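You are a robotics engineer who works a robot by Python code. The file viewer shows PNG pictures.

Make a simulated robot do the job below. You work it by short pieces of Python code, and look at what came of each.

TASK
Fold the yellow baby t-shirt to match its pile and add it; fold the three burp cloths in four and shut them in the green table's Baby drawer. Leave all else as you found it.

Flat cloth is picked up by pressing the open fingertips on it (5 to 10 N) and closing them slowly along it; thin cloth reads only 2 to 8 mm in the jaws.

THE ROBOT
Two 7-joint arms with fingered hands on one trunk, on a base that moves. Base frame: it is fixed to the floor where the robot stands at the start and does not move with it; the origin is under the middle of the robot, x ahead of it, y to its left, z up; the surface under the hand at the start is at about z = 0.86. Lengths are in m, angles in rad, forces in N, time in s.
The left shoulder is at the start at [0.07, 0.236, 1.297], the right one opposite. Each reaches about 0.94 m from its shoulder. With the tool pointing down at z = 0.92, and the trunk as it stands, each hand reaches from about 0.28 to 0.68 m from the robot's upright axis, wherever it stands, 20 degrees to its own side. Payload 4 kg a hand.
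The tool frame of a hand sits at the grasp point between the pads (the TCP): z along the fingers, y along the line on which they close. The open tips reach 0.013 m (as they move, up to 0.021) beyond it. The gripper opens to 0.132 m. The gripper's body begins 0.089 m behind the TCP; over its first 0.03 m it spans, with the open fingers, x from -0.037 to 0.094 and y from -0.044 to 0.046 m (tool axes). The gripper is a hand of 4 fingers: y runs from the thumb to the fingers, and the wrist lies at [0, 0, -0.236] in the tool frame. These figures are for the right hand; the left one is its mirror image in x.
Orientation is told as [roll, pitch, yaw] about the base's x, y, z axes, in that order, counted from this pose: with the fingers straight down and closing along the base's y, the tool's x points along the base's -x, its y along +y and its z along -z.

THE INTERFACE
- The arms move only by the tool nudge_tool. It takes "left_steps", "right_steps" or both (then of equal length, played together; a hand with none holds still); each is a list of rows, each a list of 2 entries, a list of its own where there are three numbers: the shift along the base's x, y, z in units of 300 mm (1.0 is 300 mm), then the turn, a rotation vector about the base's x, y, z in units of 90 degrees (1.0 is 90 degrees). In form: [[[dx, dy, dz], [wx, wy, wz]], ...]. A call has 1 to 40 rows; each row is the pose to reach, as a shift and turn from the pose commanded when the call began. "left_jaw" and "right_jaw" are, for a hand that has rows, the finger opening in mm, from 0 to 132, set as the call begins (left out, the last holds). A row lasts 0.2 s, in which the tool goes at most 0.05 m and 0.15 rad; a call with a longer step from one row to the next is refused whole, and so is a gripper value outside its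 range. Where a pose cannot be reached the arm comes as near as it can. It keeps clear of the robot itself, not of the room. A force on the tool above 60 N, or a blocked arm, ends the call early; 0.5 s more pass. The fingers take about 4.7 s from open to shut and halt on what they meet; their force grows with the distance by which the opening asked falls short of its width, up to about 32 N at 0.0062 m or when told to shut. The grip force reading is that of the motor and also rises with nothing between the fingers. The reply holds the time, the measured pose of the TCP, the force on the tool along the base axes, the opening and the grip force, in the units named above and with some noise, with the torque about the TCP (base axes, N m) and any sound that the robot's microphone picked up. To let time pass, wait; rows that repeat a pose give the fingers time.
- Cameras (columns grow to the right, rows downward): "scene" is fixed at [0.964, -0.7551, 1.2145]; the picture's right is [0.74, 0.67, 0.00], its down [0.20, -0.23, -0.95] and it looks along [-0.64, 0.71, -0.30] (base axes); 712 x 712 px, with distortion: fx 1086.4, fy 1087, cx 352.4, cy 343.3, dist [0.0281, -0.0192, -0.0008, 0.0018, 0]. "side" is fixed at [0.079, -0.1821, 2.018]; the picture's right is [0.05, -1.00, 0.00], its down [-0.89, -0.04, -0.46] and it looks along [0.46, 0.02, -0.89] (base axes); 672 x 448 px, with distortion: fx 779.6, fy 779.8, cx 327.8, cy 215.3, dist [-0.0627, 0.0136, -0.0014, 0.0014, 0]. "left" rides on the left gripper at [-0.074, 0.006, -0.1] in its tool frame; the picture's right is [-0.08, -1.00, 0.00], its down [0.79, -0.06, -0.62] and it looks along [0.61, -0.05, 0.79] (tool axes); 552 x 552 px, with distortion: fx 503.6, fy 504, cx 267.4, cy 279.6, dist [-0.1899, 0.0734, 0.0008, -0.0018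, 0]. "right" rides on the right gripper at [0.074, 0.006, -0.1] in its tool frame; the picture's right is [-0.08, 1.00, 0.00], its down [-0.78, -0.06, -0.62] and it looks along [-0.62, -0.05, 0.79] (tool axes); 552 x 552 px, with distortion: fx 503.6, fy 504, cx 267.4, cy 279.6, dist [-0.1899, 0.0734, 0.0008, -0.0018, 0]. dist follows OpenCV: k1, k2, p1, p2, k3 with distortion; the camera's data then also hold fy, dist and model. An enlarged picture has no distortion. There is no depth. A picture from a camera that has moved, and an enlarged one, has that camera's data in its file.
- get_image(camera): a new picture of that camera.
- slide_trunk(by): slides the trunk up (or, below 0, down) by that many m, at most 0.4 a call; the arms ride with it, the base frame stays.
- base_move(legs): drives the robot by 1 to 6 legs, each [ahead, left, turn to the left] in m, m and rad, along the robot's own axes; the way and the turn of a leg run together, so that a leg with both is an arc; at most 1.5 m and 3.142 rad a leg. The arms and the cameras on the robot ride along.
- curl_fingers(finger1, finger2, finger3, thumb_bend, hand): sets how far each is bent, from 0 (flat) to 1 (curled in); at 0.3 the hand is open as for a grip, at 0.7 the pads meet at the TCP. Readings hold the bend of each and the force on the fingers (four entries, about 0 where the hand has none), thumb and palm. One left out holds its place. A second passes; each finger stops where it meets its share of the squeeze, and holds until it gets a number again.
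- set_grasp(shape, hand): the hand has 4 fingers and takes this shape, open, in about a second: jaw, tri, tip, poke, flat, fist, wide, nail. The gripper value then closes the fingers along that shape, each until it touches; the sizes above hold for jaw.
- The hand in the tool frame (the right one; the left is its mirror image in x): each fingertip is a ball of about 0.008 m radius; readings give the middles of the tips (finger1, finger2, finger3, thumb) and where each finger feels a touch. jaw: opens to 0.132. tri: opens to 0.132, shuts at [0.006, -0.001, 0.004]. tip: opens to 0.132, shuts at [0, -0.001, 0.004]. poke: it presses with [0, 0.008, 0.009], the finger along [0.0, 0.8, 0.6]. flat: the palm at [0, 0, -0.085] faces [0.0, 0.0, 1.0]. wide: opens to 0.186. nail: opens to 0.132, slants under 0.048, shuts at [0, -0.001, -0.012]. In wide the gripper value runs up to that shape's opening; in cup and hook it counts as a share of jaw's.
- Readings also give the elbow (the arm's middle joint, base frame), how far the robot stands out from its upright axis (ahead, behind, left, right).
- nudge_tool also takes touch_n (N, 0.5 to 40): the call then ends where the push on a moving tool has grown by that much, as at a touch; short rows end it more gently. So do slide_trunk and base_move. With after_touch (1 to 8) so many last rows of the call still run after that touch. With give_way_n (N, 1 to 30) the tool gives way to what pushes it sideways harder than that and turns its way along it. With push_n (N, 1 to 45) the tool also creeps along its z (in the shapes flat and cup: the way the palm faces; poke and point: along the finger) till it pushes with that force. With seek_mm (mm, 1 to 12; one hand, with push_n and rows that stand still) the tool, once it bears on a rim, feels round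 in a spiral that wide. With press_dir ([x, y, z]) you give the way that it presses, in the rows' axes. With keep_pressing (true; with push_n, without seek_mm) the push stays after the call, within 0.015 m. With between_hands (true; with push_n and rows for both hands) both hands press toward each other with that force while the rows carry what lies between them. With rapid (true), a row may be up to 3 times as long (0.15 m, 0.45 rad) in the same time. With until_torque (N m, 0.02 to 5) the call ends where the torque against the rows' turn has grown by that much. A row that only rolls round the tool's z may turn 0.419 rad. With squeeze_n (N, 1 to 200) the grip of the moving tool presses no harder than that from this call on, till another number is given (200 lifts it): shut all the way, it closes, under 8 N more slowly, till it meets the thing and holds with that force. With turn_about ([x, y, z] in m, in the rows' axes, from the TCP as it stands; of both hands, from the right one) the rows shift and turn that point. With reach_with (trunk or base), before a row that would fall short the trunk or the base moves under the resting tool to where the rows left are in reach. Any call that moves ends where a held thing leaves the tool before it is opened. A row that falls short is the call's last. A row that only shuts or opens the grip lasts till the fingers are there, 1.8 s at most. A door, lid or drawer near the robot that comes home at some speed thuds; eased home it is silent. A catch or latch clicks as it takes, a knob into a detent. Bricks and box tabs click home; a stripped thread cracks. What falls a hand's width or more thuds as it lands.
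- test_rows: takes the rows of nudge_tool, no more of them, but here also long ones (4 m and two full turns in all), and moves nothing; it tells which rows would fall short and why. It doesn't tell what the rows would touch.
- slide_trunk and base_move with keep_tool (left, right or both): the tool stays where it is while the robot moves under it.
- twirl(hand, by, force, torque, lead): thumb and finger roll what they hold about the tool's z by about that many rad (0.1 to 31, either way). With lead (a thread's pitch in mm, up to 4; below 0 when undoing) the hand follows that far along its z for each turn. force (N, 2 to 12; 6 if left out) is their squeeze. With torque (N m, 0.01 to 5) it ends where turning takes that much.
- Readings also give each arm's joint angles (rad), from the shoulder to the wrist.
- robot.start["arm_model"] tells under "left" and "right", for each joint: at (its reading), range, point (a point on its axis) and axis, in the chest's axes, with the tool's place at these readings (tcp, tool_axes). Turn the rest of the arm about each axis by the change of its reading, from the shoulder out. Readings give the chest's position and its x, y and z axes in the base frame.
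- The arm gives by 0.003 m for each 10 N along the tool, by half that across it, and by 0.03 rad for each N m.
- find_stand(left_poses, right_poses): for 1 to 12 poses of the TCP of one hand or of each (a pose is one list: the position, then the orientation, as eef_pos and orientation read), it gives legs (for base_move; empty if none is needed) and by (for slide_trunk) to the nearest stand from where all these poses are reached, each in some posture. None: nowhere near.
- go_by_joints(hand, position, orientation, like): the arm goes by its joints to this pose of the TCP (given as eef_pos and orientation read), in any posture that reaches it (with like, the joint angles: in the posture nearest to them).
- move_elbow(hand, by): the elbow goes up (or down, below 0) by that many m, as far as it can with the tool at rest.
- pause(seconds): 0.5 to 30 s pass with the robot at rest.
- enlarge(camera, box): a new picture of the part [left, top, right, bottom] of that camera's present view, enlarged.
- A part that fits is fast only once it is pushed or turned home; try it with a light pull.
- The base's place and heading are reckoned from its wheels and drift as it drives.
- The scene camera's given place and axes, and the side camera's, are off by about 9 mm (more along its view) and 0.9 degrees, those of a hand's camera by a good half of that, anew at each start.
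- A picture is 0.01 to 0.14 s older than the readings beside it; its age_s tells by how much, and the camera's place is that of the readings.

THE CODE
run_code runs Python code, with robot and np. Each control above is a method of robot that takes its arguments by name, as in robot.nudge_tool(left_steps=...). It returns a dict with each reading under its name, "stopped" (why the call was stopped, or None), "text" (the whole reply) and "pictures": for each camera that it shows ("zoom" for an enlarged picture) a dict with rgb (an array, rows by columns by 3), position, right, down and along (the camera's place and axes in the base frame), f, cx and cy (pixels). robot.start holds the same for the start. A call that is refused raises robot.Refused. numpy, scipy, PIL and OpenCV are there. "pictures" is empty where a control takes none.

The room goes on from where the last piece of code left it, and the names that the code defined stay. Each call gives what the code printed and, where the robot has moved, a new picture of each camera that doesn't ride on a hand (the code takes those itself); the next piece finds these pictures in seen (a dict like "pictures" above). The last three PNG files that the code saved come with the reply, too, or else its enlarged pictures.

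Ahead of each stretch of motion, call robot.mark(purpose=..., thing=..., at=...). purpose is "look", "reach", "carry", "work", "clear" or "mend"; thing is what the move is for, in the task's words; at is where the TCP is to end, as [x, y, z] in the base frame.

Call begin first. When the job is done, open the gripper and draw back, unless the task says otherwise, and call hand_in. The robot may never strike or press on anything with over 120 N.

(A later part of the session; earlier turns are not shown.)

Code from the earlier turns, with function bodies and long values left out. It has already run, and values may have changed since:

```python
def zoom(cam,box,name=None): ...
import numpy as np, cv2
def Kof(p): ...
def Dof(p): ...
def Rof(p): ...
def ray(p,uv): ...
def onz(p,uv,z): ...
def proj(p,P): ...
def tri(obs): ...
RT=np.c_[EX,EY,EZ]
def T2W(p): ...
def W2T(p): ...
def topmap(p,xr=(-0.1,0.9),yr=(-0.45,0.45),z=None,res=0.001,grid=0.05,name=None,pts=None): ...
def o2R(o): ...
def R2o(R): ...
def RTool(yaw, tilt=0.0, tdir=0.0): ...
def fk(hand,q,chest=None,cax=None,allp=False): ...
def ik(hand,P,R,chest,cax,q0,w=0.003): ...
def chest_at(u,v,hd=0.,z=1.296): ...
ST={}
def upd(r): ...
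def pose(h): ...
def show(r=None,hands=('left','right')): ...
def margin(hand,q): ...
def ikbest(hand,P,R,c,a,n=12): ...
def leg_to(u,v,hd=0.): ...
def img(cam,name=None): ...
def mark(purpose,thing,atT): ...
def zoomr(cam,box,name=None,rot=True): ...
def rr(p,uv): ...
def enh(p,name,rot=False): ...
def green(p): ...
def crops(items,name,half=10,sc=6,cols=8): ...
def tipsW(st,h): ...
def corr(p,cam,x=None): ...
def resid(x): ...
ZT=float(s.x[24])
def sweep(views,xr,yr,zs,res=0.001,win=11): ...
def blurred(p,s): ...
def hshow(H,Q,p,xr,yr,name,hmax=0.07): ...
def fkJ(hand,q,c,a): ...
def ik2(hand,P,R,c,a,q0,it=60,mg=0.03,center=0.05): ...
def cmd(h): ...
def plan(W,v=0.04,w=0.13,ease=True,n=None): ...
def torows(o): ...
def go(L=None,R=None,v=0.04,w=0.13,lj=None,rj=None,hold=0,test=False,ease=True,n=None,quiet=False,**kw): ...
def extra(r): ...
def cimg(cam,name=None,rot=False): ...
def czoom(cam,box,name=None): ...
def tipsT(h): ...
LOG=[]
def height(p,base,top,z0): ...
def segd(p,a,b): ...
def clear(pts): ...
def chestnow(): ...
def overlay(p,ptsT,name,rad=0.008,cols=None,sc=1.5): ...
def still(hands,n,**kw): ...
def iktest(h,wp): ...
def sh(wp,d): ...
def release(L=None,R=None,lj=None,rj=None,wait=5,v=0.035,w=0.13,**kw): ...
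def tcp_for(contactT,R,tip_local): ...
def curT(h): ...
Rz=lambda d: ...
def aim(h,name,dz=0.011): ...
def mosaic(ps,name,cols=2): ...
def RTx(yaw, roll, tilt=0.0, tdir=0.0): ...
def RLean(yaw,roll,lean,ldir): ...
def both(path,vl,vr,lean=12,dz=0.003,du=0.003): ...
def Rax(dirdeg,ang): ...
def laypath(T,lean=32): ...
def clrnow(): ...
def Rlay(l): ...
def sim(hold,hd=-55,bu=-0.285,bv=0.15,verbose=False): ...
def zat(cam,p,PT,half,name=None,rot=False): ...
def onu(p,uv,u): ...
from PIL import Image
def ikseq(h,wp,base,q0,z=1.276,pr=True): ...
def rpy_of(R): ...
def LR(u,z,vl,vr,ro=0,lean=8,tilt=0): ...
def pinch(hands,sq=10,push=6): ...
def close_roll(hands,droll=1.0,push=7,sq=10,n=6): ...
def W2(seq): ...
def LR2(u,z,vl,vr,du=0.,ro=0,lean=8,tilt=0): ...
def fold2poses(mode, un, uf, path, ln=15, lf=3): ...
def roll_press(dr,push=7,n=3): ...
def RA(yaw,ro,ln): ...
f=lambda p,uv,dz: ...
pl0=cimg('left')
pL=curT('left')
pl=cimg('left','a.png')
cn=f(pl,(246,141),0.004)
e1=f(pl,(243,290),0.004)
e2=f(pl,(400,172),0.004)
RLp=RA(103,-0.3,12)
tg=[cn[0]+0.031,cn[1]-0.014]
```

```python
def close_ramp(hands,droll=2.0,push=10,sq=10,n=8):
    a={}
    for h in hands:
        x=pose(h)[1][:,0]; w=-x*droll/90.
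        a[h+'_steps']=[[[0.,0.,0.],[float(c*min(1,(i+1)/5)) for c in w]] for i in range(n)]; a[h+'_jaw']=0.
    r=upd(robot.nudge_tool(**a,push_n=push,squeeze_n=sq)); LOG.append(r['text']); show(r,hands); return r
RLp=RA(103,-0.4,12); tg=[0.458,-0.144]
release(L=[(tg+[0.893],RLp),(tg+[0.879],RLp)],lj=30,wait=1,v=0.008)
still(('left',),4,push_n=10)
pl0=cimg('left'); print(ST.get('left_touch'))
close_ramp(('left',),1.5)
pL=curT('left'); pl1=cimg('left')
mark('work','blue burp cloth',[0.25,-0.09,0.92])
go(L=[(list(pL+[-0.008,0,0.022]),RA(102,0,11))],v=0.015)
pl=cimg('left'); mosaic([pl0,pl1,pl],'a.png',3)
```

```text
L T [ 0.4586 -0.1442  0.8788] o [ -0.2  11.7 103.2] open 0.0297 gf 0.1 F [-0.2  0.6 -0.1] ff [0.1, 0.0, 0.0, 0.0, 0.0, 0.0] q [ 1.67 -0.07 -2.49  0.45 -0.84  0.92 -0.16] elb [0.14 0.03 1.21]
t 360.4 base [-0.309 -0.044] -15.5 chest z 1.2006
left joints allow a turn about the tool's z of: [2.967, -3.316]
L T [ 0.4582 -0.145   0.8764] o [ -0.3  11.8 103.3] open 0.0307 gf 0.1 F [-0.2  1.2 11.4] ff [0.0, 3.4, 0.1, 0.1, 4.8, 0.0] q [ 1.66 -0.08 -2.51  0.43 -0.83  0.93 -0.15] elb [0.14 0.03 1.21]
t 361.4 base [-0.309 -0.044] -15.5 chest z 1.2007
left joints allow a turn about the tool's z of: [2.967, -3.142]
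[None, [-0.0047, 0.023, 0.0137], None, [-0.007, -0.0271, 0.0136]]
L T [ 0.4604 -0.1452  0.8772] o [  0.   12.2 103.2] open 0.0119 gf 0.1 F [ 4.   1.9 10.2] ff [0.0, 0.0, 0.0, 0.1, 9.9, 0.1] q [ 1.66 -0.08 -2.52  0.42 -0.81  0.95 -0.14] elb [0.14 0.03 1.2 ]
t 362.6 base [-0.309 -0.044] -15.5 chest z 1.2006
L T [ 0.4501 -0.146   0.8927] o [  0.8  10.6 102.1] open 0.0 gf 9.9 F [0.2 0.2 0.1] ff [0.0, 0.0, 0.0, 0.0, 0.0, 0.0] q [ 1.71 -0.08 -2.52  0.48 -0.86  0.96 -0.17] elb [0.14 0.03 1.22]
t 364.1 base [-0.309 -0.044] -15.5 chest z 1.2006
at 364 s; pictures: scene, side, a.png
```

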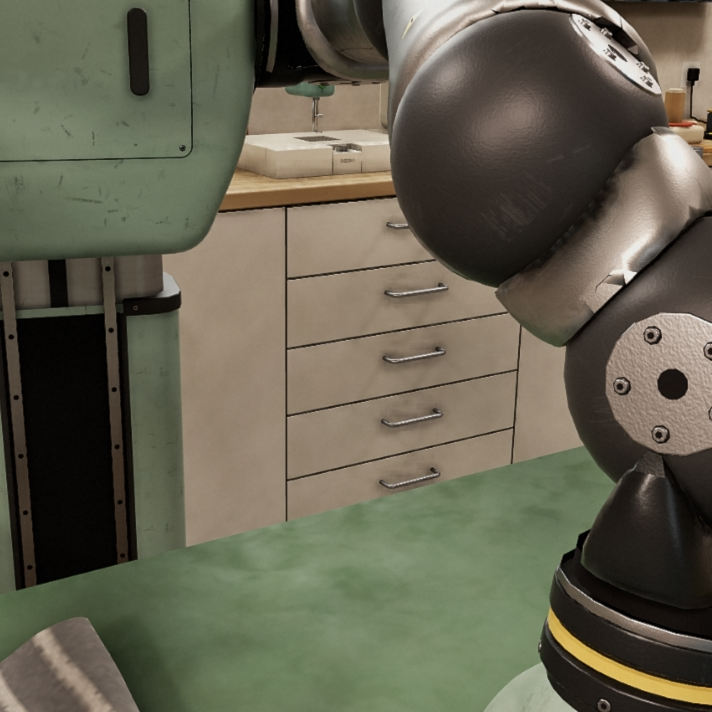

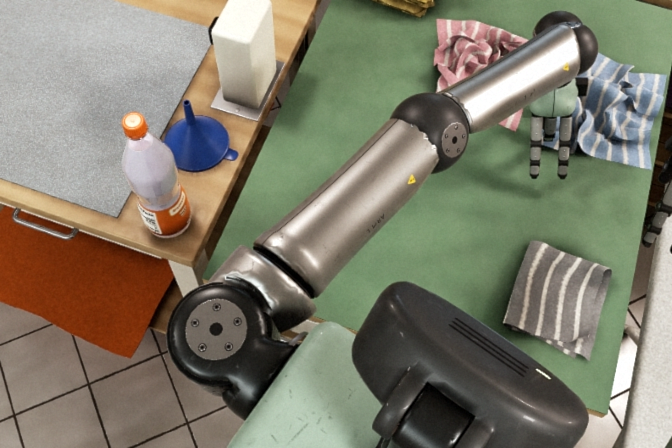

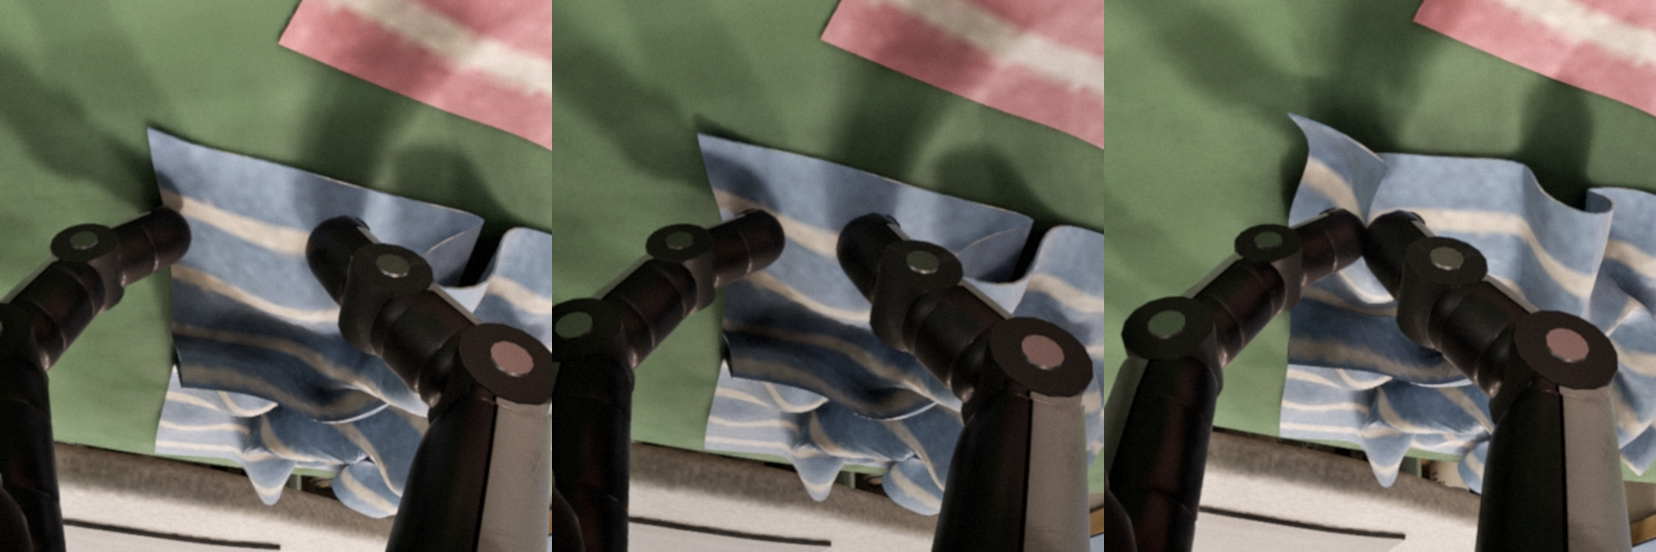

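```python
z1=czoom('left',[150,90,370,310]); pr=cimg('right'); z2=zat('right',pr,list(curT('left')),70); mosaic([z1,z2],'a.png',2)
```

```text
at 364 s; pictures: a.png
```

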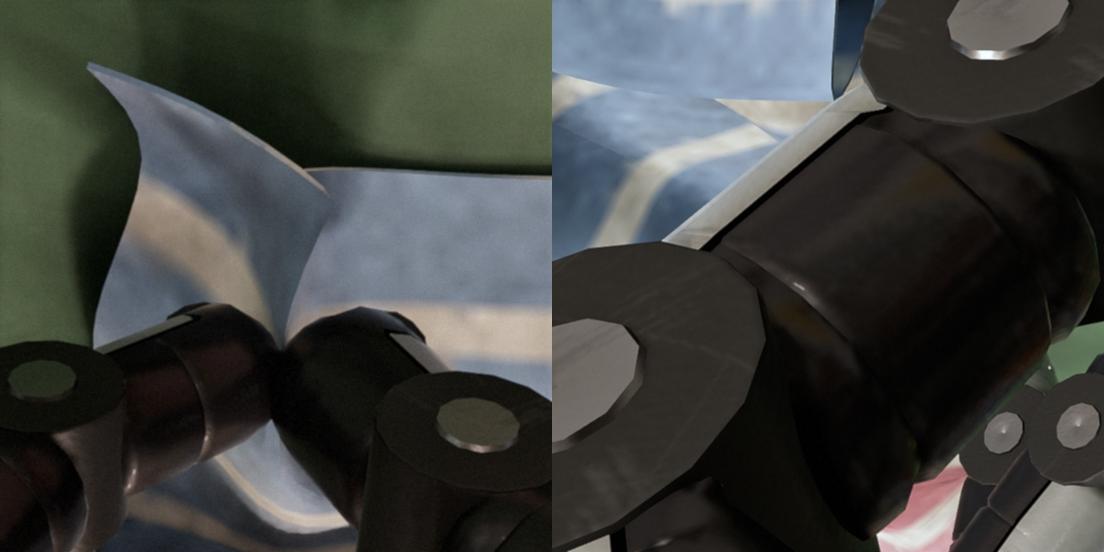

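```python
go(L=[([0.38,-0.135,0.912],RA(98,0,10)),([0.26,-0.085,0.92],RA(92,0,8))],v=0.025)
pl=cimg('left'); pr=cimg('right'); mosaic([pl,pr],'a.png',2)
topmap(cimg('side'),xr=(0.15,0.70),yr=(-0.38,0.15),res=0.0007,z=ZT+0.004,name='m1.png')
```

```text
L T [ 0.2594 -0.0845  0.9203] o [ 0.   8.1 91.7] open 0.0 gf 10.2 F [0.3 0.3 0. ] ff [0.0, 0.0, 0.0, 0.1, 0.0, 0.0] q [ 1.94  0.49 -2.01  1.72 -1.12  0.28 -0.03] elb [0.15 0.22 1.3 ]
t 367.1 base [-0.309 -0.044] -15.5 chest z 1.2009
at 367 s; pictures: scene, side, a.png, m1.png
```

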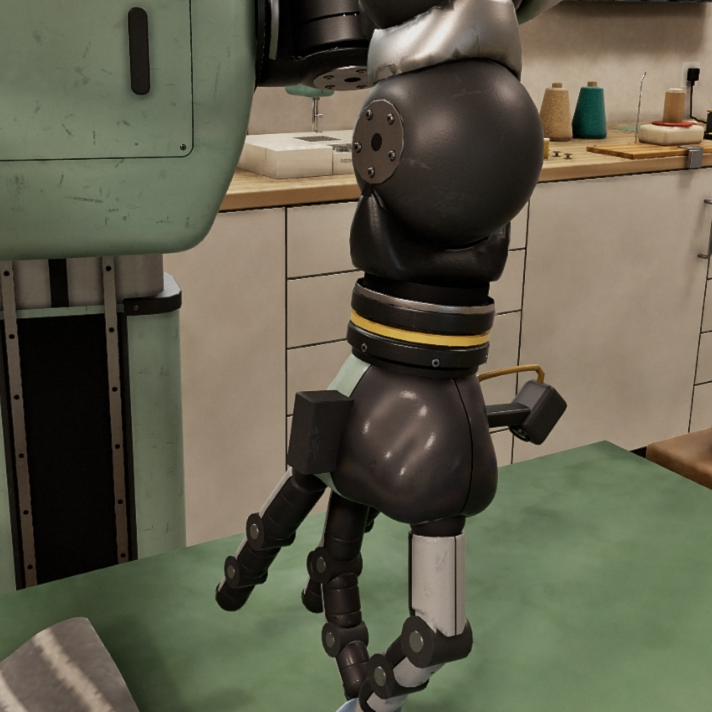

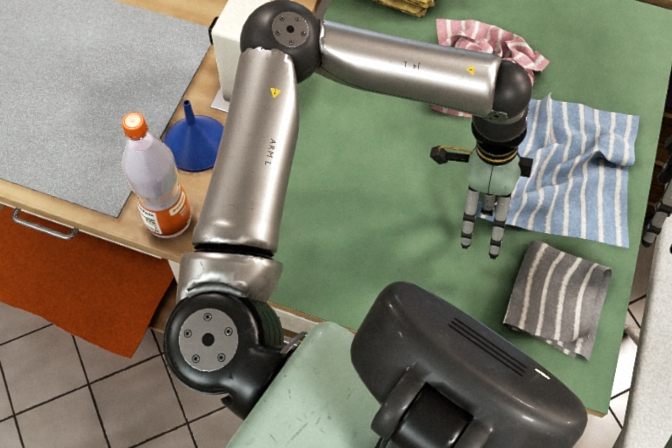

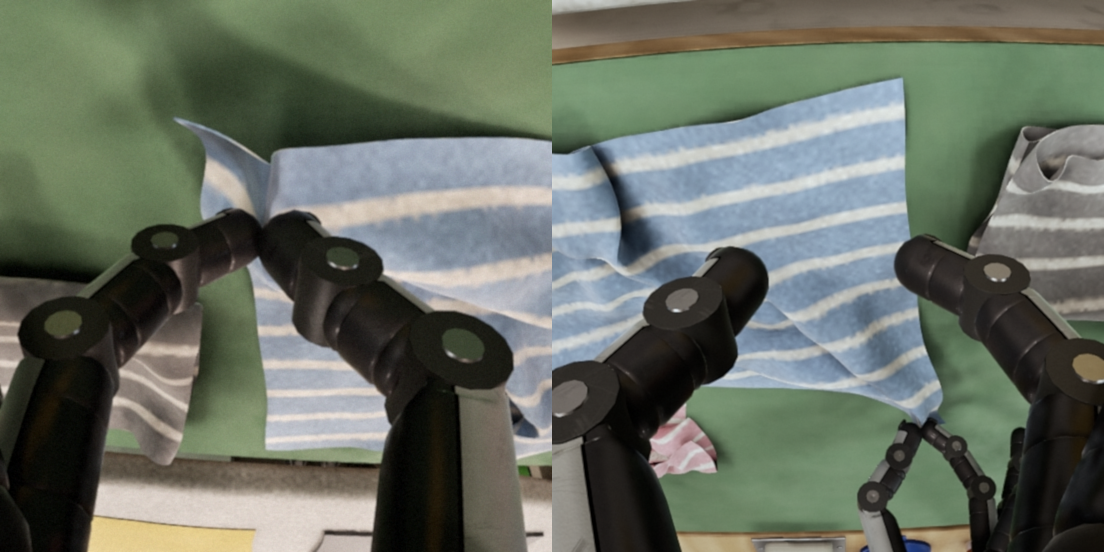

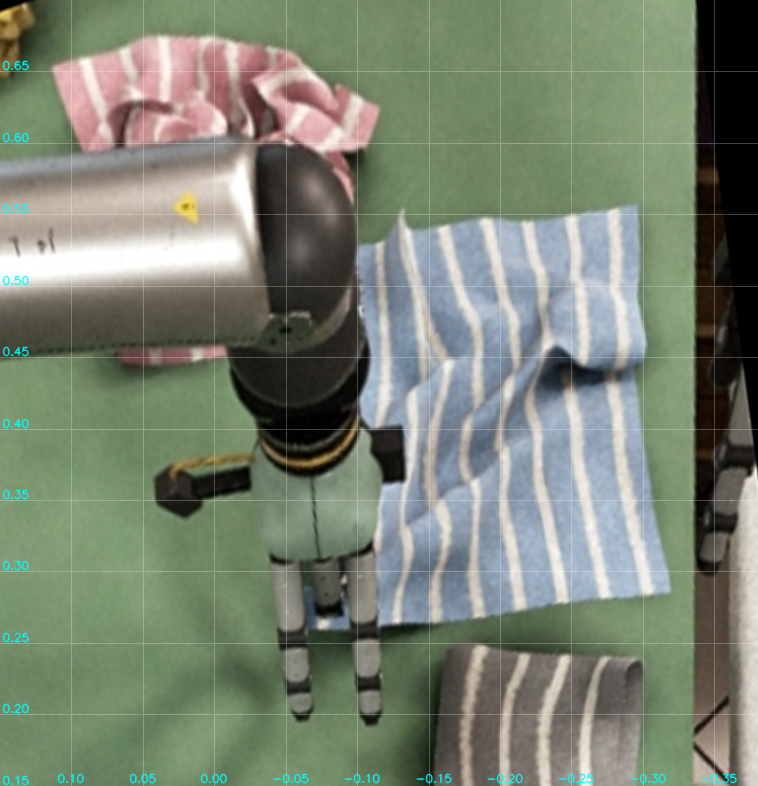

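```python
cn=f(pr,(351,78),0.003); print(cn, f(pr,(352,165),0.003), f(pr,(250,100),0.003))
RRp=RA(103,-0.4,-3); tg=[cn[0]+0.027,cn[1]+0.019]
mark('reach','blue burp cloth',tg+[0.873])
go(R=[(tg+[0.93],RRp),(tg+[0.895],RRp)],rj=30,v=0.025)
pr=aim('right','a.png')
```

```text
[ 0.281 -0.323] [ 0.278 -0.275] [ 0.328 -0.314]
R T [ 0.3067 -0.3039  0.8942] o [ -0.2  -3.1 103.1] open 0.029 gf 0.0 F [0.4 0.8 0.1] ff [0.0, 0.0, 0.1, 0.1, 0.0, 0.0] q [ 1.83  0.1  -2.18  1.01 -1.17  0.56 -1.12] elb [ 0.02 -0.39  1.27]
t 368.9 base [-0.309 -0.044] -15.5 chest z 1.2009
at 369 s; pictures: scene, side, a.png
```

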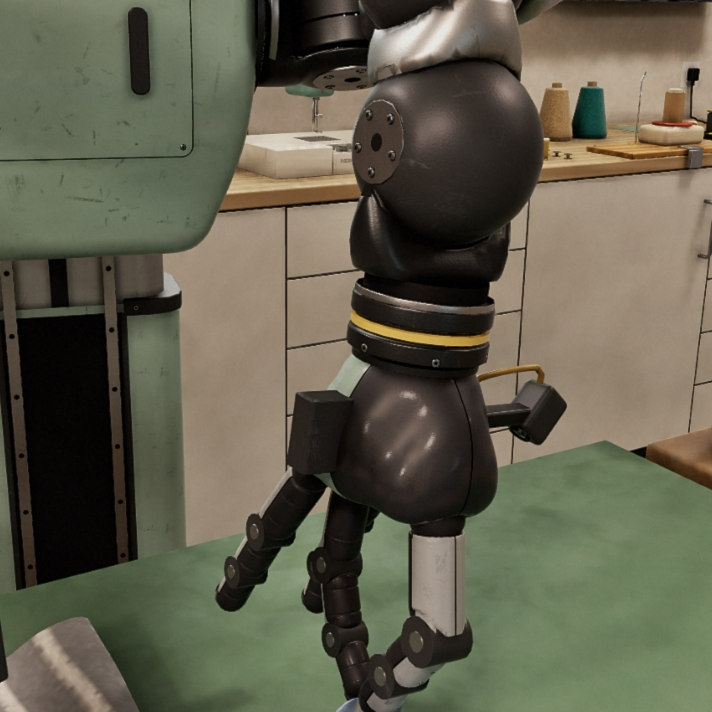

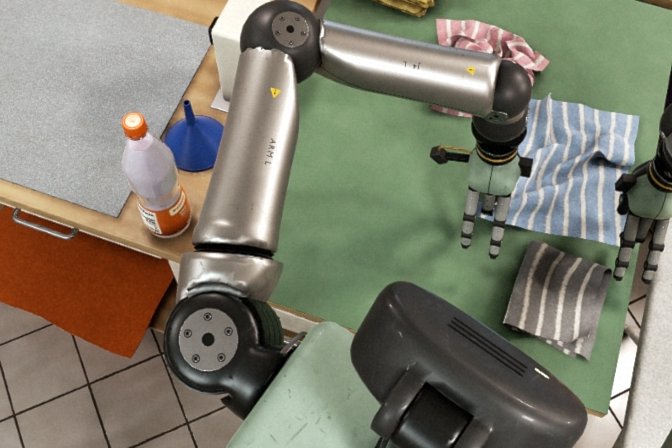

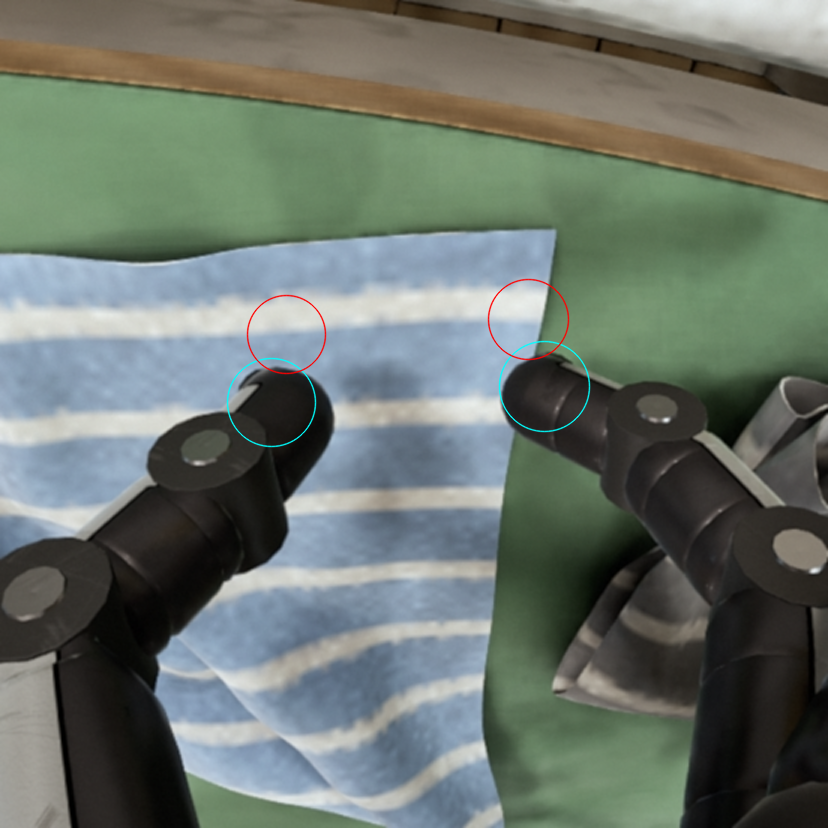

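```python
go(R=[([0.3115,-0.306,0.876],RRp)],v=0.01,quiet=True)
still(('right',),4,push_n=10)
pr0=cimg('right'); print(ST.get('right_touch'))
close_ramp(('right',),1.0)
pR=curT('right'); pr1=cimg('right')
mark('work','blue burp cloth',[0.1,-0.2,1.19])
go(R=[(list(pR+[0,0,0.026]),RA(101,0,-4))],v=0.015)
pr=cimg('right'); mosaic([pr0,pr1,pr],'a.png',3)
```

```text
R T [ 0.3129 -0.3066  0.8713] o [ -0.5  -2.9 103. ] open 0.0323 gf 1.7 F [-0.8 -0.   9.4] ff [0.1, 1.2, 0.0, 0.0, 0.0, 0.0] q [ 1.78  0.08 -2.2   0.95 -1.14  0.56 -1.13] elb [ 0.03 -0.38  1.26]
t 371.5 base [-0.309 -0.044] -15.5 chest z 1.2012
right joints allow a turn about the tool's z of: [4.363, -2.094]
[None, [0.0041, 0.0219, 0.0141], None, None]
R T [ 0.3147 -0.3059  0.87  ] o [  0.  -3. 103.] open 0.0109 gf 10.0 F [ 3.   0.2 10.1] ff [0.0, 0.0, 0.1, 0.0, 0.9, 0.0] q [ 1.78  0.06 -2.21  0.92 -1.14  0.58 -1.14] elb [ 0.03 -0.37  1.25]
t 373.6 base [-0.309 -0.044] -15.5 chest z 1.2011
R T [ 0.3129 -0.306   0.8909] o [  0.6  -3.9 100.9] open 0.0073 gf 10.3 F [-0.   0.5 -0.3] ff [0.1, 0.1, 0.1, 0.0, 0.0, 0.0] q [ 1.81  0.07 -2.2   0.92 -1.18  0.61 -1.13] elb [ 0.03 -0.38  1.26]
t 374.9 base [-0.309 -0.044] -15.5 chest z 1.2009
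at 375 s; pictures: scene, side, a.png
```

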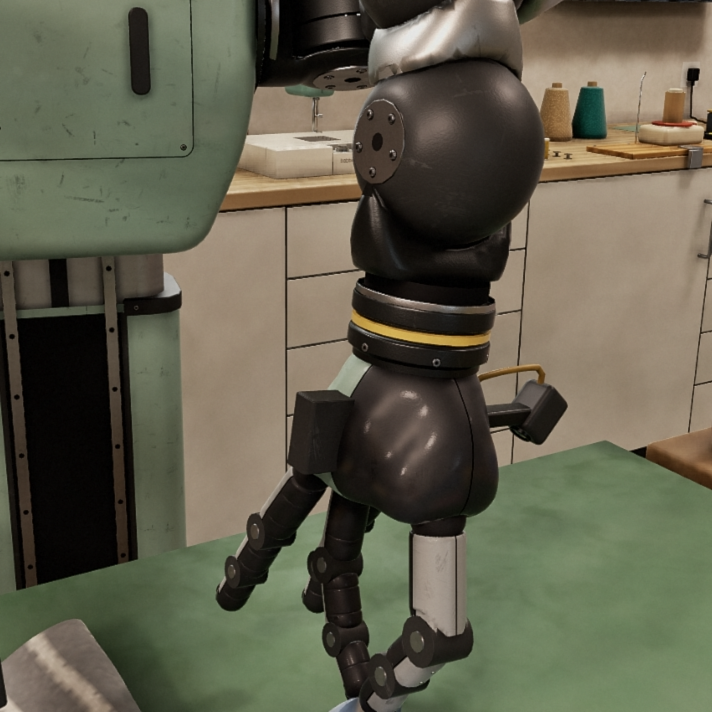

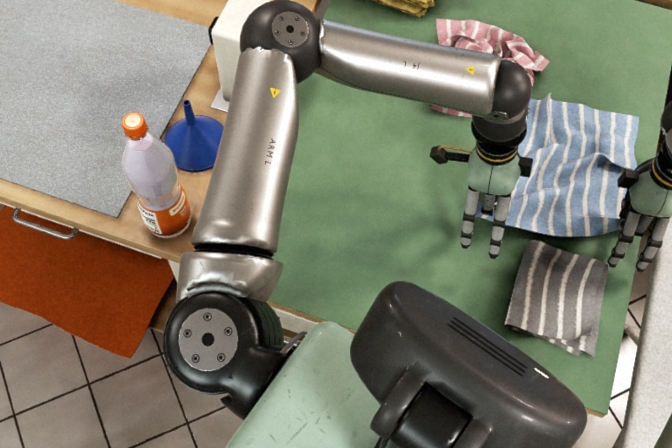

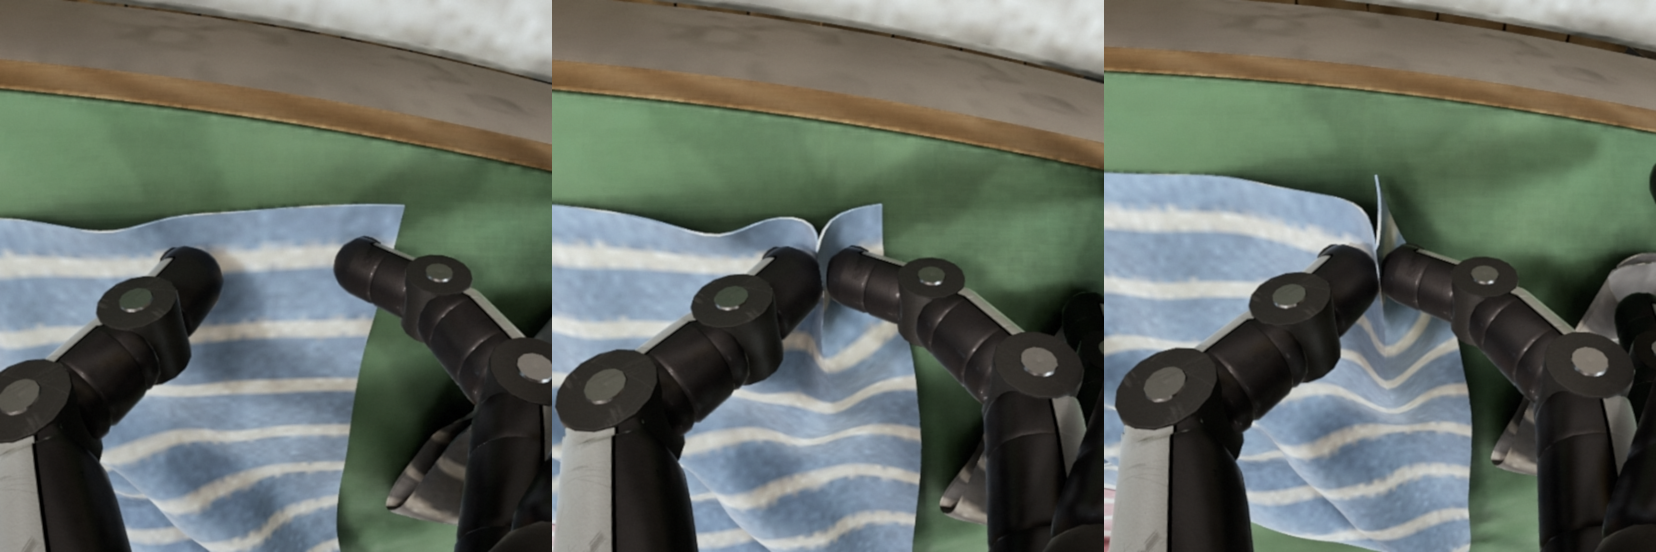

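```python
def relT(a,l,z,b):
    h=np.radians(b[2]); return [b[0]+a*np.cos(h)-l*np.sin(h),b[1]+a*np.sin(h)+l*np.cos(h),z]
b1=(-0.309,-0.044,-15.5)
Lw=[([0.29,-0.075,1.03],RLean(88,0,8,-92)),([0.27,-0.07,1.17],Rax(90,-8)@RLean(82,0,8,-98)),(relT(0.47,0.117,1.215,b1),Rz(-15.5)@Rax(90,-8)@RLean(90,0,8,-90))]
Rw=[([0.31,-0.295,1.015],RLean(95,0,6,95)),([0.25,-0.30,1.157],Rax(90,-10)@RLean(84,0,8,84)),(relT(0.47,-0.117,1.203,b1),Rz(-15.5)@Rax(90,-8)@RLean(90,0,8,90))]
print(Lw[-1][0],Rw[-1][0]); print(np.round(RT.T@Lw[-1][1],2))
iktest('left',Lw); iktest('right',Rw)
```

```text
[np.float64(0.17517320300920886), np.float64(-0.05685727373137181), 1.215] [np.float64(0.11263942300689674), np.float64(-0.2823467997821896), 1.203]
[[-0.28 -0.95  0.1 ]
 [-0.95  0.26 -0.17]
 [ 0.14 -0.14 -0.98]]
l [ 0.29  -0.075  1.03 ] err 0.0 0.0 [ 2.19  0.42 -2.12  1.57 -1.14  0.59 -0.18] mg 0.33 elb [0.12 0.21 1.38] clr 0.231
l [ 0.27 -0.07  1.17] err 0.0 0.0 [ 2.54  0.37 -2.21  1.61 -1.14  0.77 -0.25] mg 0.33 elb [0.05 0.21 1.46] clr 0.272
l [ 0.175 -0.057  1.215] err 0.0 0.0 [ 2.71  0.49 -2.08  1.86 -1.18  0.86 -0.21] mg 0.26 elb [0.   0.26 1.48] clr 0.272
r [ 0.31  -0.295  1.015] err 0.0 0.0 [ 2.05  0.04 -2.3   0.97 -1.18  0.88 -1.  ] mg 0.27 elb [ 0.01 -0.36  1.34] clr 0.642
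r [ 0.25  -0.3    1.157] err 0.0 0.0 [ 2.4   0.35 -2.15  1.45 -1.14  0.76 -0.6 ] mg 0.33 elb [-0.09 -0.44  1.44] clr 0.723
r [ 0.113 -0.282  1.203] err 0.0 0.0 [ 2.69  0.54 -2.09  1.9  -1.17  0.83 -0.2 ] mg 0.27 elb [-0.2  -0.47  1.48] clr 0.723
at 375 s; pictures: none, as the robot has not moved
```

```python
Lw[1][0][:]=[0.285,-0.068,1.185]; Rw[1][0][:]=[0.27,-0.298,1.172]
go(L=Lw,R=Rw,v=0.035)
lg=leg_to(-0.312,0.01,0.0); print(lg)
mark('carry','blue burp cloth',[0.16,0.127,1.215])
r=upd(robot.base_move(legs=[[float(x) for x in lg]])); show(r); print(r['stopped'])
pl=cimg('left'); pr=cimg('right'); mosaic([pl,pr],'a.png',2)
```

```text
L T [ 0.175  -0.0572  1.2149] o [-7.8  7.8 73.3] open 0.0 gf 10.0 F [ 0.3  0.4 -0.2] ff [0.0, 0.1, 0.0, 0.0, 0.1, 0.0] q [ 2.66  0.52 -2.    1.85 -1.27  0.83 -0.24] elb [0.01 0.27 1.47]
R T [ 0.1128 -0.2822  1.2031] o [-8.  -8.2 75.6] open 0.0046 gf 10.1 F [0.2 0.3 0. ] ff [0.0, 0.0, 0.0, 0.0, 0.0, 0.0] q [ 2.65  0.55 -2.01  1.89 -1.25  0.8  -0.22] elb [-0.19 -0.48  1.47]
t 382.6 base [-0.309 -0.044] -15.5 chest z 1.2007
[-0.01039992710915187, 0.05348835932394582, 0.27053001491694706]
L T [0.1581 0.1304 1.2148] o [-8.2  8.  89.1] open 0.0 gf 9.9 F [ 0.3  0.2 -0.3] ff [0.1, 0.1, 0.0, 0.0, 0.1, 0.0] q [ 2.66  0.52 -2.    1.86 -1.26  0.83 -0.24] elb [-0.09  0.4   1.47]
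R T [ 0.1583 -0.1032  1.2032] o [-8.2 -7.9 91.4] open 0.0043 gf 10.0 F [ 0.   0.5 -0.2] ff [0.1, 0.0, 0.0, 0.0, 0.0, 0.0] q [ 2.65  0.55 -2.01  1.9  -1.25  0.8  -0.22] elb [-0.08 -0.38  1.47]
t 384.5 base [-0.31   0.009] 0.4 chest z 1.2005
None
at 385 s; pictures: scene, side, a.png
```

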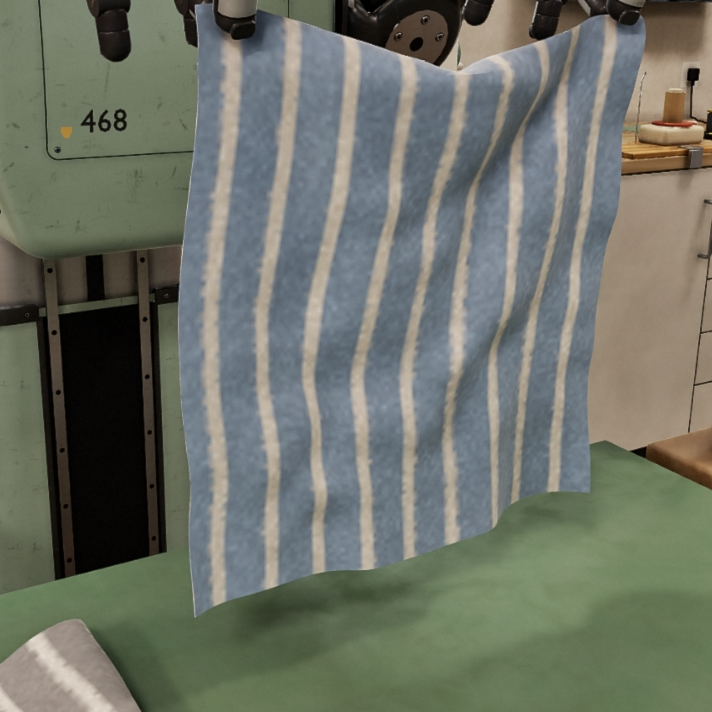

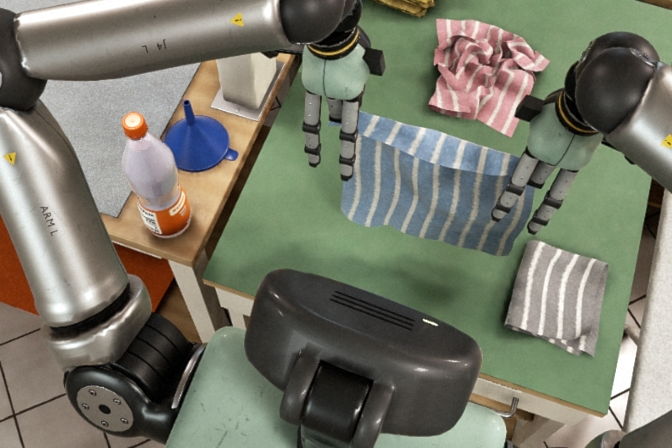

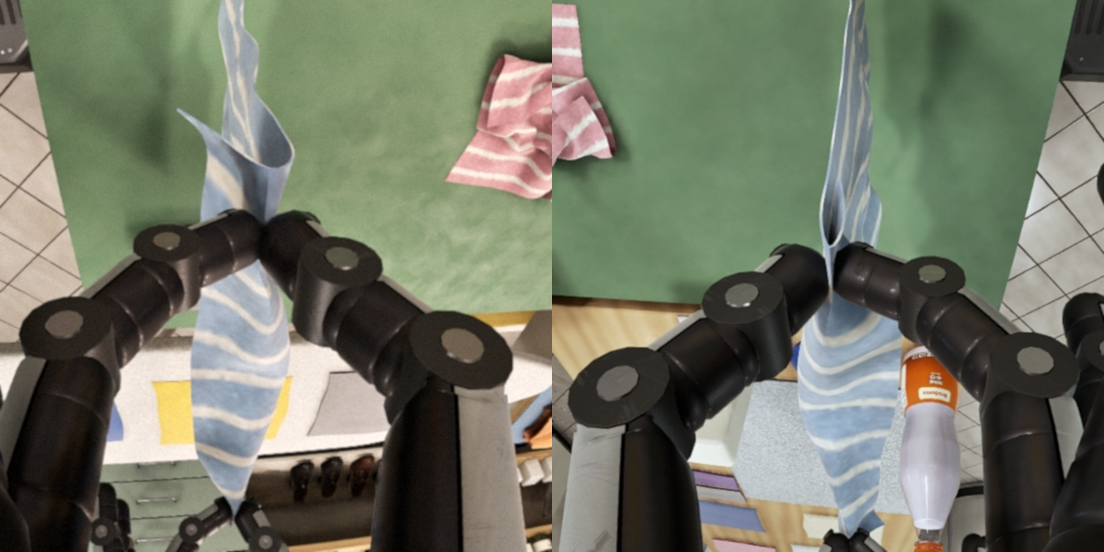

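```python
pc=cimg('scene'); p0=cimg('side')
X,e=tri([(pc,(591,492)),(p0,(342,213))]); print('bl',W2T(X),e)
X,e=tri([(pc,(195,617)),(p0,(507,255))]); print('br',W2T(X),e)
print(onu(pc,(591,492),0.158),onu(pc,(195,617),0.158))
def LR3(u,z,vl,vr,dz=0.,du=0.,tilt=0,lean=8):
    a,b=LR2(u,z,vl,vr,du,0,lean,tilt); b[0][2]-=dz; return a,b
vl,vr=0.128,-0.112
sq_=[LR3(0.05,1.20,vl,vr,0.012,0,5),LR3(-0.026,1.172,vl,vr,0.012,0,3),LR3(-0.03,1.138,vl,vr,0.012,0,3),LR3(0.06,1.122,vl,vr,0.012,0,6),LR3(0.17,1.067,vl,vr,0.012,0,10),LR3(0.25,1.02,vl,vr,0.01,0,12),LR3(0.305,0.998,vl,vr,0.008,0.006,12)]
Lw,Rw=W2(sq_); iktest('left',Lw); r=go(L=Lw,R=Rw,v=0.03,test=True)
```

```text
bl [0.16613503 0.14353845 0.91590224] [np.float64(0.003876137160450304), np.float64(0.003876137160450277)]
br [ 0.17736009 -0.12779167  0.91676423] [np.float64(0.0015933000636463787), np.float64(0.0015933000636462965)]
[0.158      0.15681674 0.91074181] [ 0.158      -0.12141592  0.9040898 ]
l [0.05  0.128 1.2  ] err 0.0 0.0 [ 2.73  0.65 -1.86  2.17 -1.21  0.91  0.05] mg 0.24 elb [-0.12  0.44  1.47] clr 0.275
l [-0.026  0.128  1.172] err 0.0 0.0 [ 2.66  0.76 -1.63  2.41 -1.17  0.96  0.33] mg 0.1 elb [-0.12  0.47  1.44] clr 0.265
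l [-0.03   0.128  1.138] err 0.0016 0.004 [ 2.25  0.73 -1.23  2.48 -1.44  0.85  0.39] mg 0.03 elb [-0.04  0.46  1.38] clr 0.204
l [0.06  0.128 1.122] err 0.0 0.0 [ 2.55  0.69 -1.85  2.31 -1.15  0.68  0.15] mg 0.2 elb [-0.08  0.45  1.43] clr 0.248
l [0.17  0.128 1.067] err 0.0 0.0 [ 2.38  0.59 -2.02  2.08 -1.1   0.43 -0.08] mg 0.36 elb [-0.03  0.42  1.41] clr 0.217
l [0.25  0.128 1.02 ] err 0.0 0.0 [ 2.23  0.5  -2.11  1.85 -1.03  0.33 -0.23] mg 0.44 elb [0.01 0.4  1.38] clr 0.187
l [0.302 0.128 0.998] err 0.0 0.0 [ 2.15  0.42 -2.15  1.65 -0.99  0.35 -0.34] mg 0.41 elb [0.04 0.37 1.37] clr 0.171
22 rows: right hand would fall short: row 8, 9 (row 8: joint 4 at its end (1 is at the shoulder); short by 0.009 m and 0.0 rad; another posture of the arm reaches the last pose; with reach_with the robot looks for a place from which the rows are in reach)
left fingertips at the last pose, as now bent (base frame): [[0.72, -0.192, 0.975], [0.784, -0.235, 0.991], [0.697, -0.232, 0.983], [0.798, -0.239, 0.997]]
right fingertips at the last pose, as now bent (base frame): [[0.645, -0.467, 0.966], [0.717, -0.465, 0.984], [0.657, -0.423, 0.973], [0.732, -0.469, 0.99]]
at 387 s; pictures: scene, side
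```

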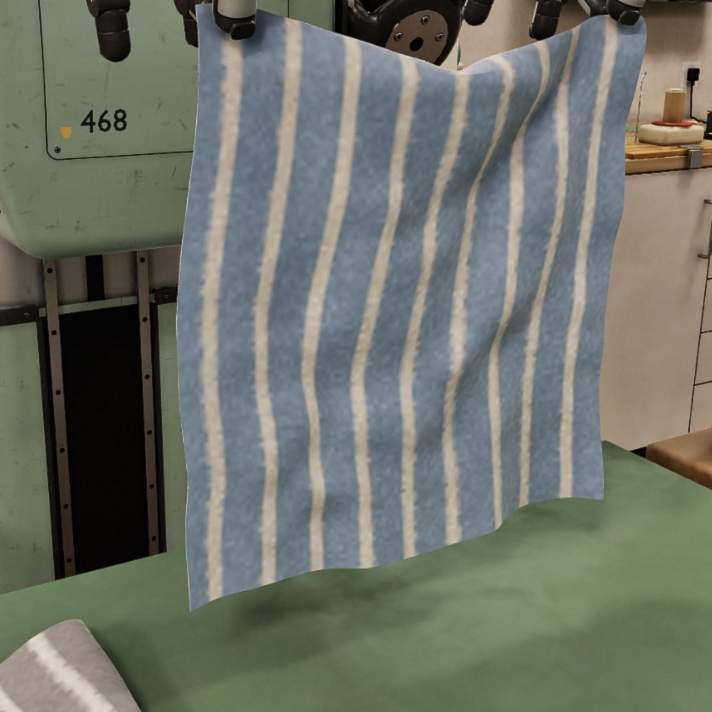

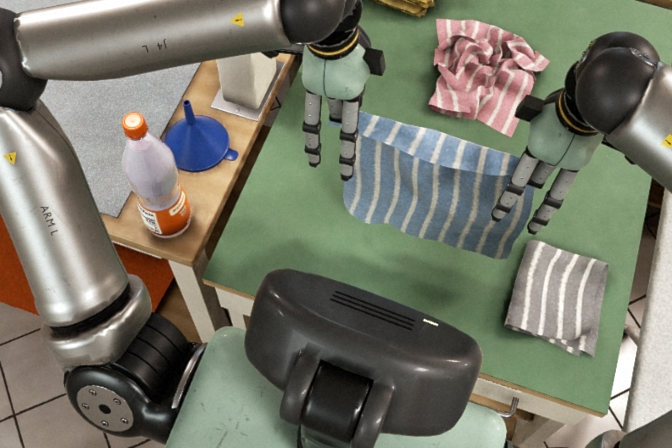

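```python
sq_=[LR3(0.05,1.20,vl,vr,0.012,0,2,6),LR3(-0.022,1.175,vl,vr,0.012,0,-3,5),LR3(-0.024,1.140,vl,vr,0.012,0,-4,5),LR3(0.06,1.122,vl,vr,0.012,0,2,6),LR3(0.17,1.067,vl,vr,0.012,0,8),LR3(0.25,1.02,vl,vr,0.01,0,11),LR3(0.308,0.998,vl,vr,0.008,0.008,12)]
Lw,Rw=W2(sq_); r=go(L=Lw,R=Rw,v=0.025,test=True)
if 'every row' in r['text']:
    mark('work','blue burp cloth',Lw[-1][0])
    go(L=Lw[:3],R=Rw[:3],v=0.025,hold=1); pc0=cimg('scene')
    go(L=Lw[3:],R=Rw[3:],v=0.025)
    pc=cimg('scene'); mosaic([pc0,pc],'a.png',2)
    topmap(cimg('side'),xr=(0.0,0.45),yr=(-0.22,0.22),res=0.0006,z=ZT+0.003,name='m1.png')
```

```text
26 rows: every row is in reach
left fingertips at the last pose, as now bent (base frame): [[0.722, -0.193, 0.975], [0.786, -0.236, 0.991], [0.699, -0.233, 0.983], [0.8, -0.24, 0.997]]
right fingertips at the last pose, as now bent (base frame): [[0.649, -0.468, 0.966], [0.721, -0.466, 0.984], [0.661, -0.424, 0.973], [0.736, -0.47, 0.99]]
L T [-0.0246  0.1273  1.1406] o [ 3.9  5.1 90.2] open 0.0 gf 10.4 F [ 0.8 -0.1  0.2] ff [0.0, 0.0, 0.0, 0.1, 0.1, 0.1] q [ 2.61  0.71 -1.72  2.4  -1.13  0.96  0.32] elb [-0.1   0.45  1.44]
R T [-0.0227 -0.1129  1.1276] o [ 3.9 -5.1 89.9] open 0.0043 gf 10.5 F [0.1 0.4 0.1] ff [0.0, 0.0, 0.1, 0.1, 0.0, 0.1] q [ 2.62  0.76 -1.77  2.45 -1.12  0.93  0.31] elb [-0.1  -0.44  1.44]
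t 390.5 base [-0.31   0.009] 0.4 chest z 1.2015
L T [0.3053 0.1284 0.9974] o [-11.8   7.6  88.4] open 0.0 gf 10.3 F [0.  0.  0.1] ff [0.0, 0.0, 0.0, 0.0, 0.0, 0.0] q [ 2.16  0.42 -2.16  1.66 -0.98  0.36 -0.34] elb [0.04 0.37 1.37]
R T [ 0.3122 -0.1118  0.9904] o [-11.9  -7.7  91.4] open 0.0043 gf 10.2 F [0.  0.5 0.1] ff [0.1, 0.0, 0.0, 0.0, 0.0, 0.0] q [ 2.16  0.46 -2.19  1.66 -0.97  0.35 -0.35] elb [ 0.04 -0.35  1.36]
t 395.1 base [-0.31   0.009] 0.4 chest z 1.2003
at 396 s; pictures: scene, side, a.png, m1.png
```

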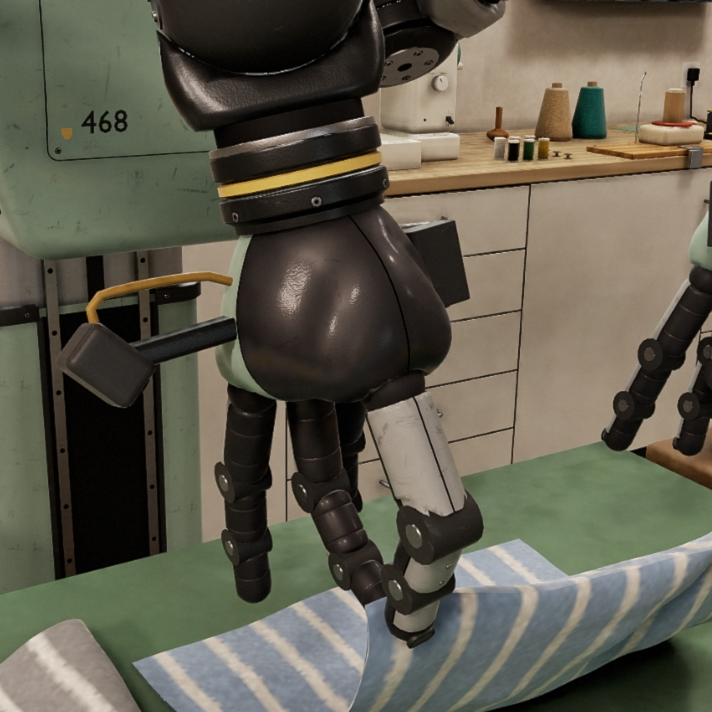

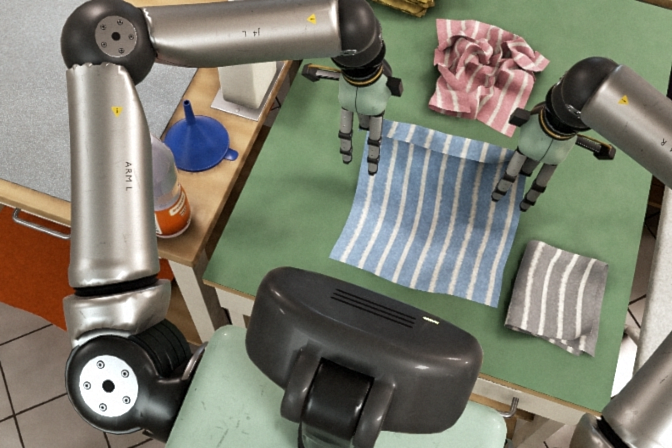

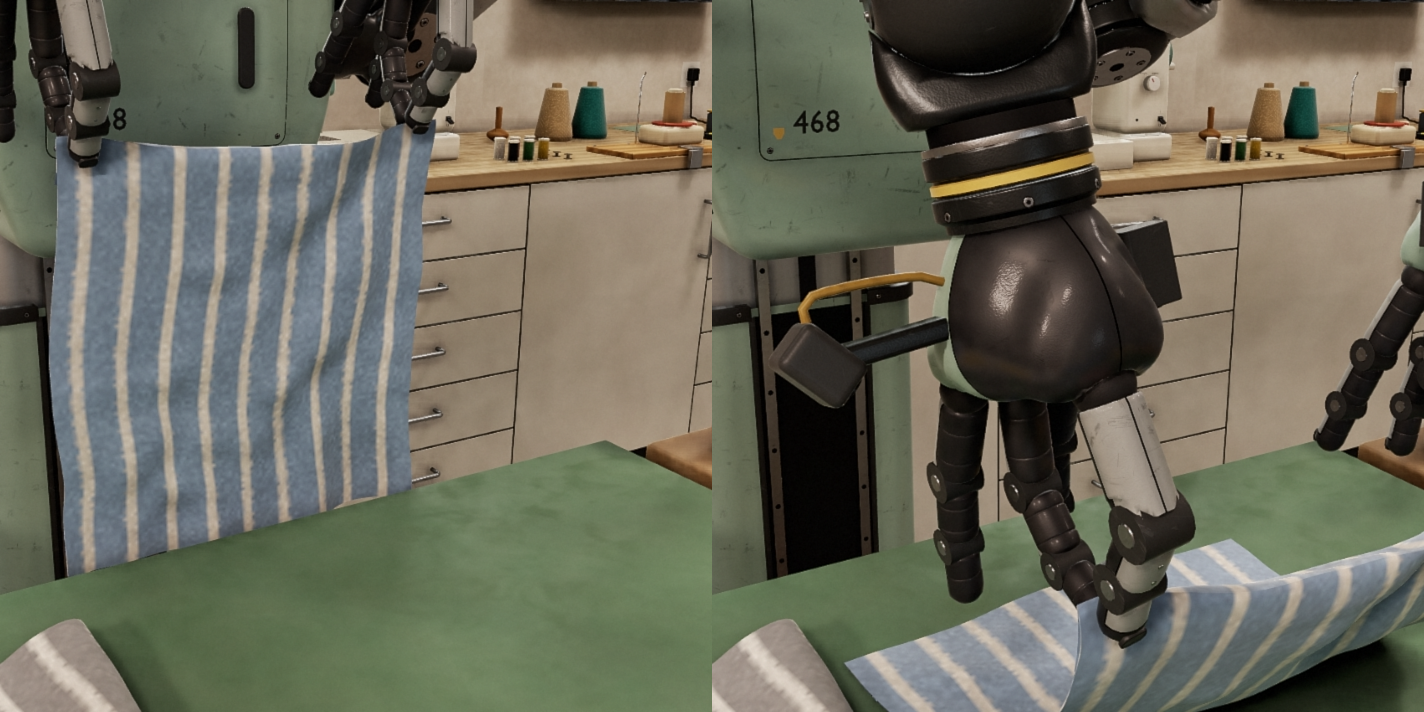

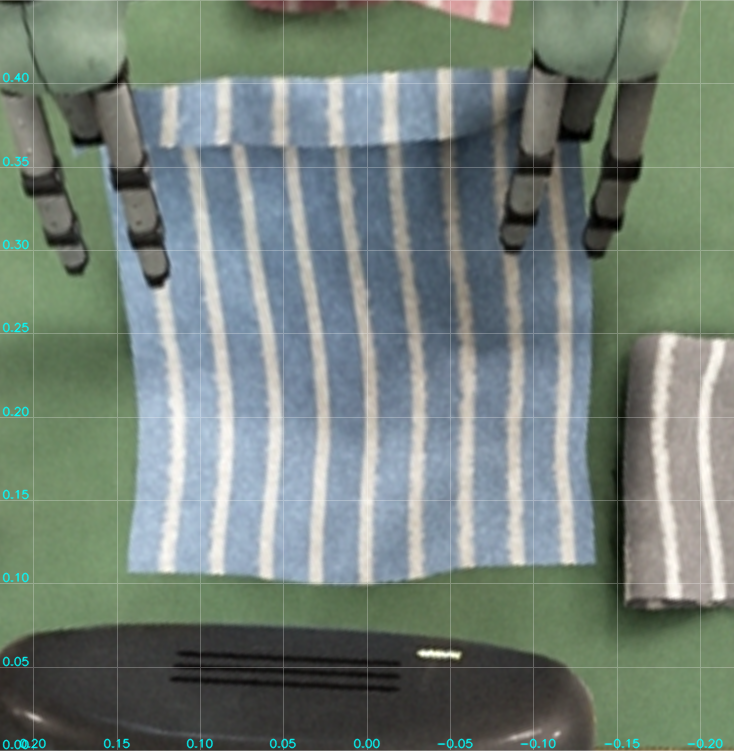

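```python
mark('work','blue burp cloth',[0.131,0.127,0.895])
sq_=[LR3(0.262,0.992,0.128,-0.112,0.012,0.008,8),LR3(0.205,0.972,0.127,-0.113,0.012,0.010,4),LR3(0.165,0.936,0.127,-0.114,0.008,0.013,0),LR3(0.145,0.905,0.126,-0.115,0.004,0.015,0)]
Lw,Rw=W2(sq_); go(L=Lw,R=Rw,v=0.022)
pl=cimg('left'); pr=cimg('right'); mosaic([pl,pr],'a.png',2)
topmap(czoom('side',[300,150,560,350]),xr=(0.05,0.32),yr=(-0.18,0.19),res=0.0005,z=ZT+0.003,name='m1.png')
```

```text
L T [0.1371 0.1262 0.905 ] o [-0.3  8.  90.1] open 0.0 gf 10.0 F [0.1 0.6 0. ] ff [0.1, 0.0, 0.1, 0.0, 0.0, 0.0] q [ 2.07  0.56 -2.15  2.12 -0.96  0.21 -0.06] elb [0.03 0.41 1.33]
R T [ 0.1518 -0.1144  0.901 ] o [ 0.  -7.9 89.9] open 0.0043 gf 9.8 F [0.  0.5 0.1] ff [0.1, 0.0, 0.1, 0.0, 0.2, 0.1] q [ 2.07  0.6  -2.18  2.08 -0.96  0.22 -0.12] elb [ 0.04 -0.39  1.33]
t 398.6 base [-0.31   0.008] 0.4 chest z 1.2015
at 399 s; pictures: scene, side, a.png, m1.png
```

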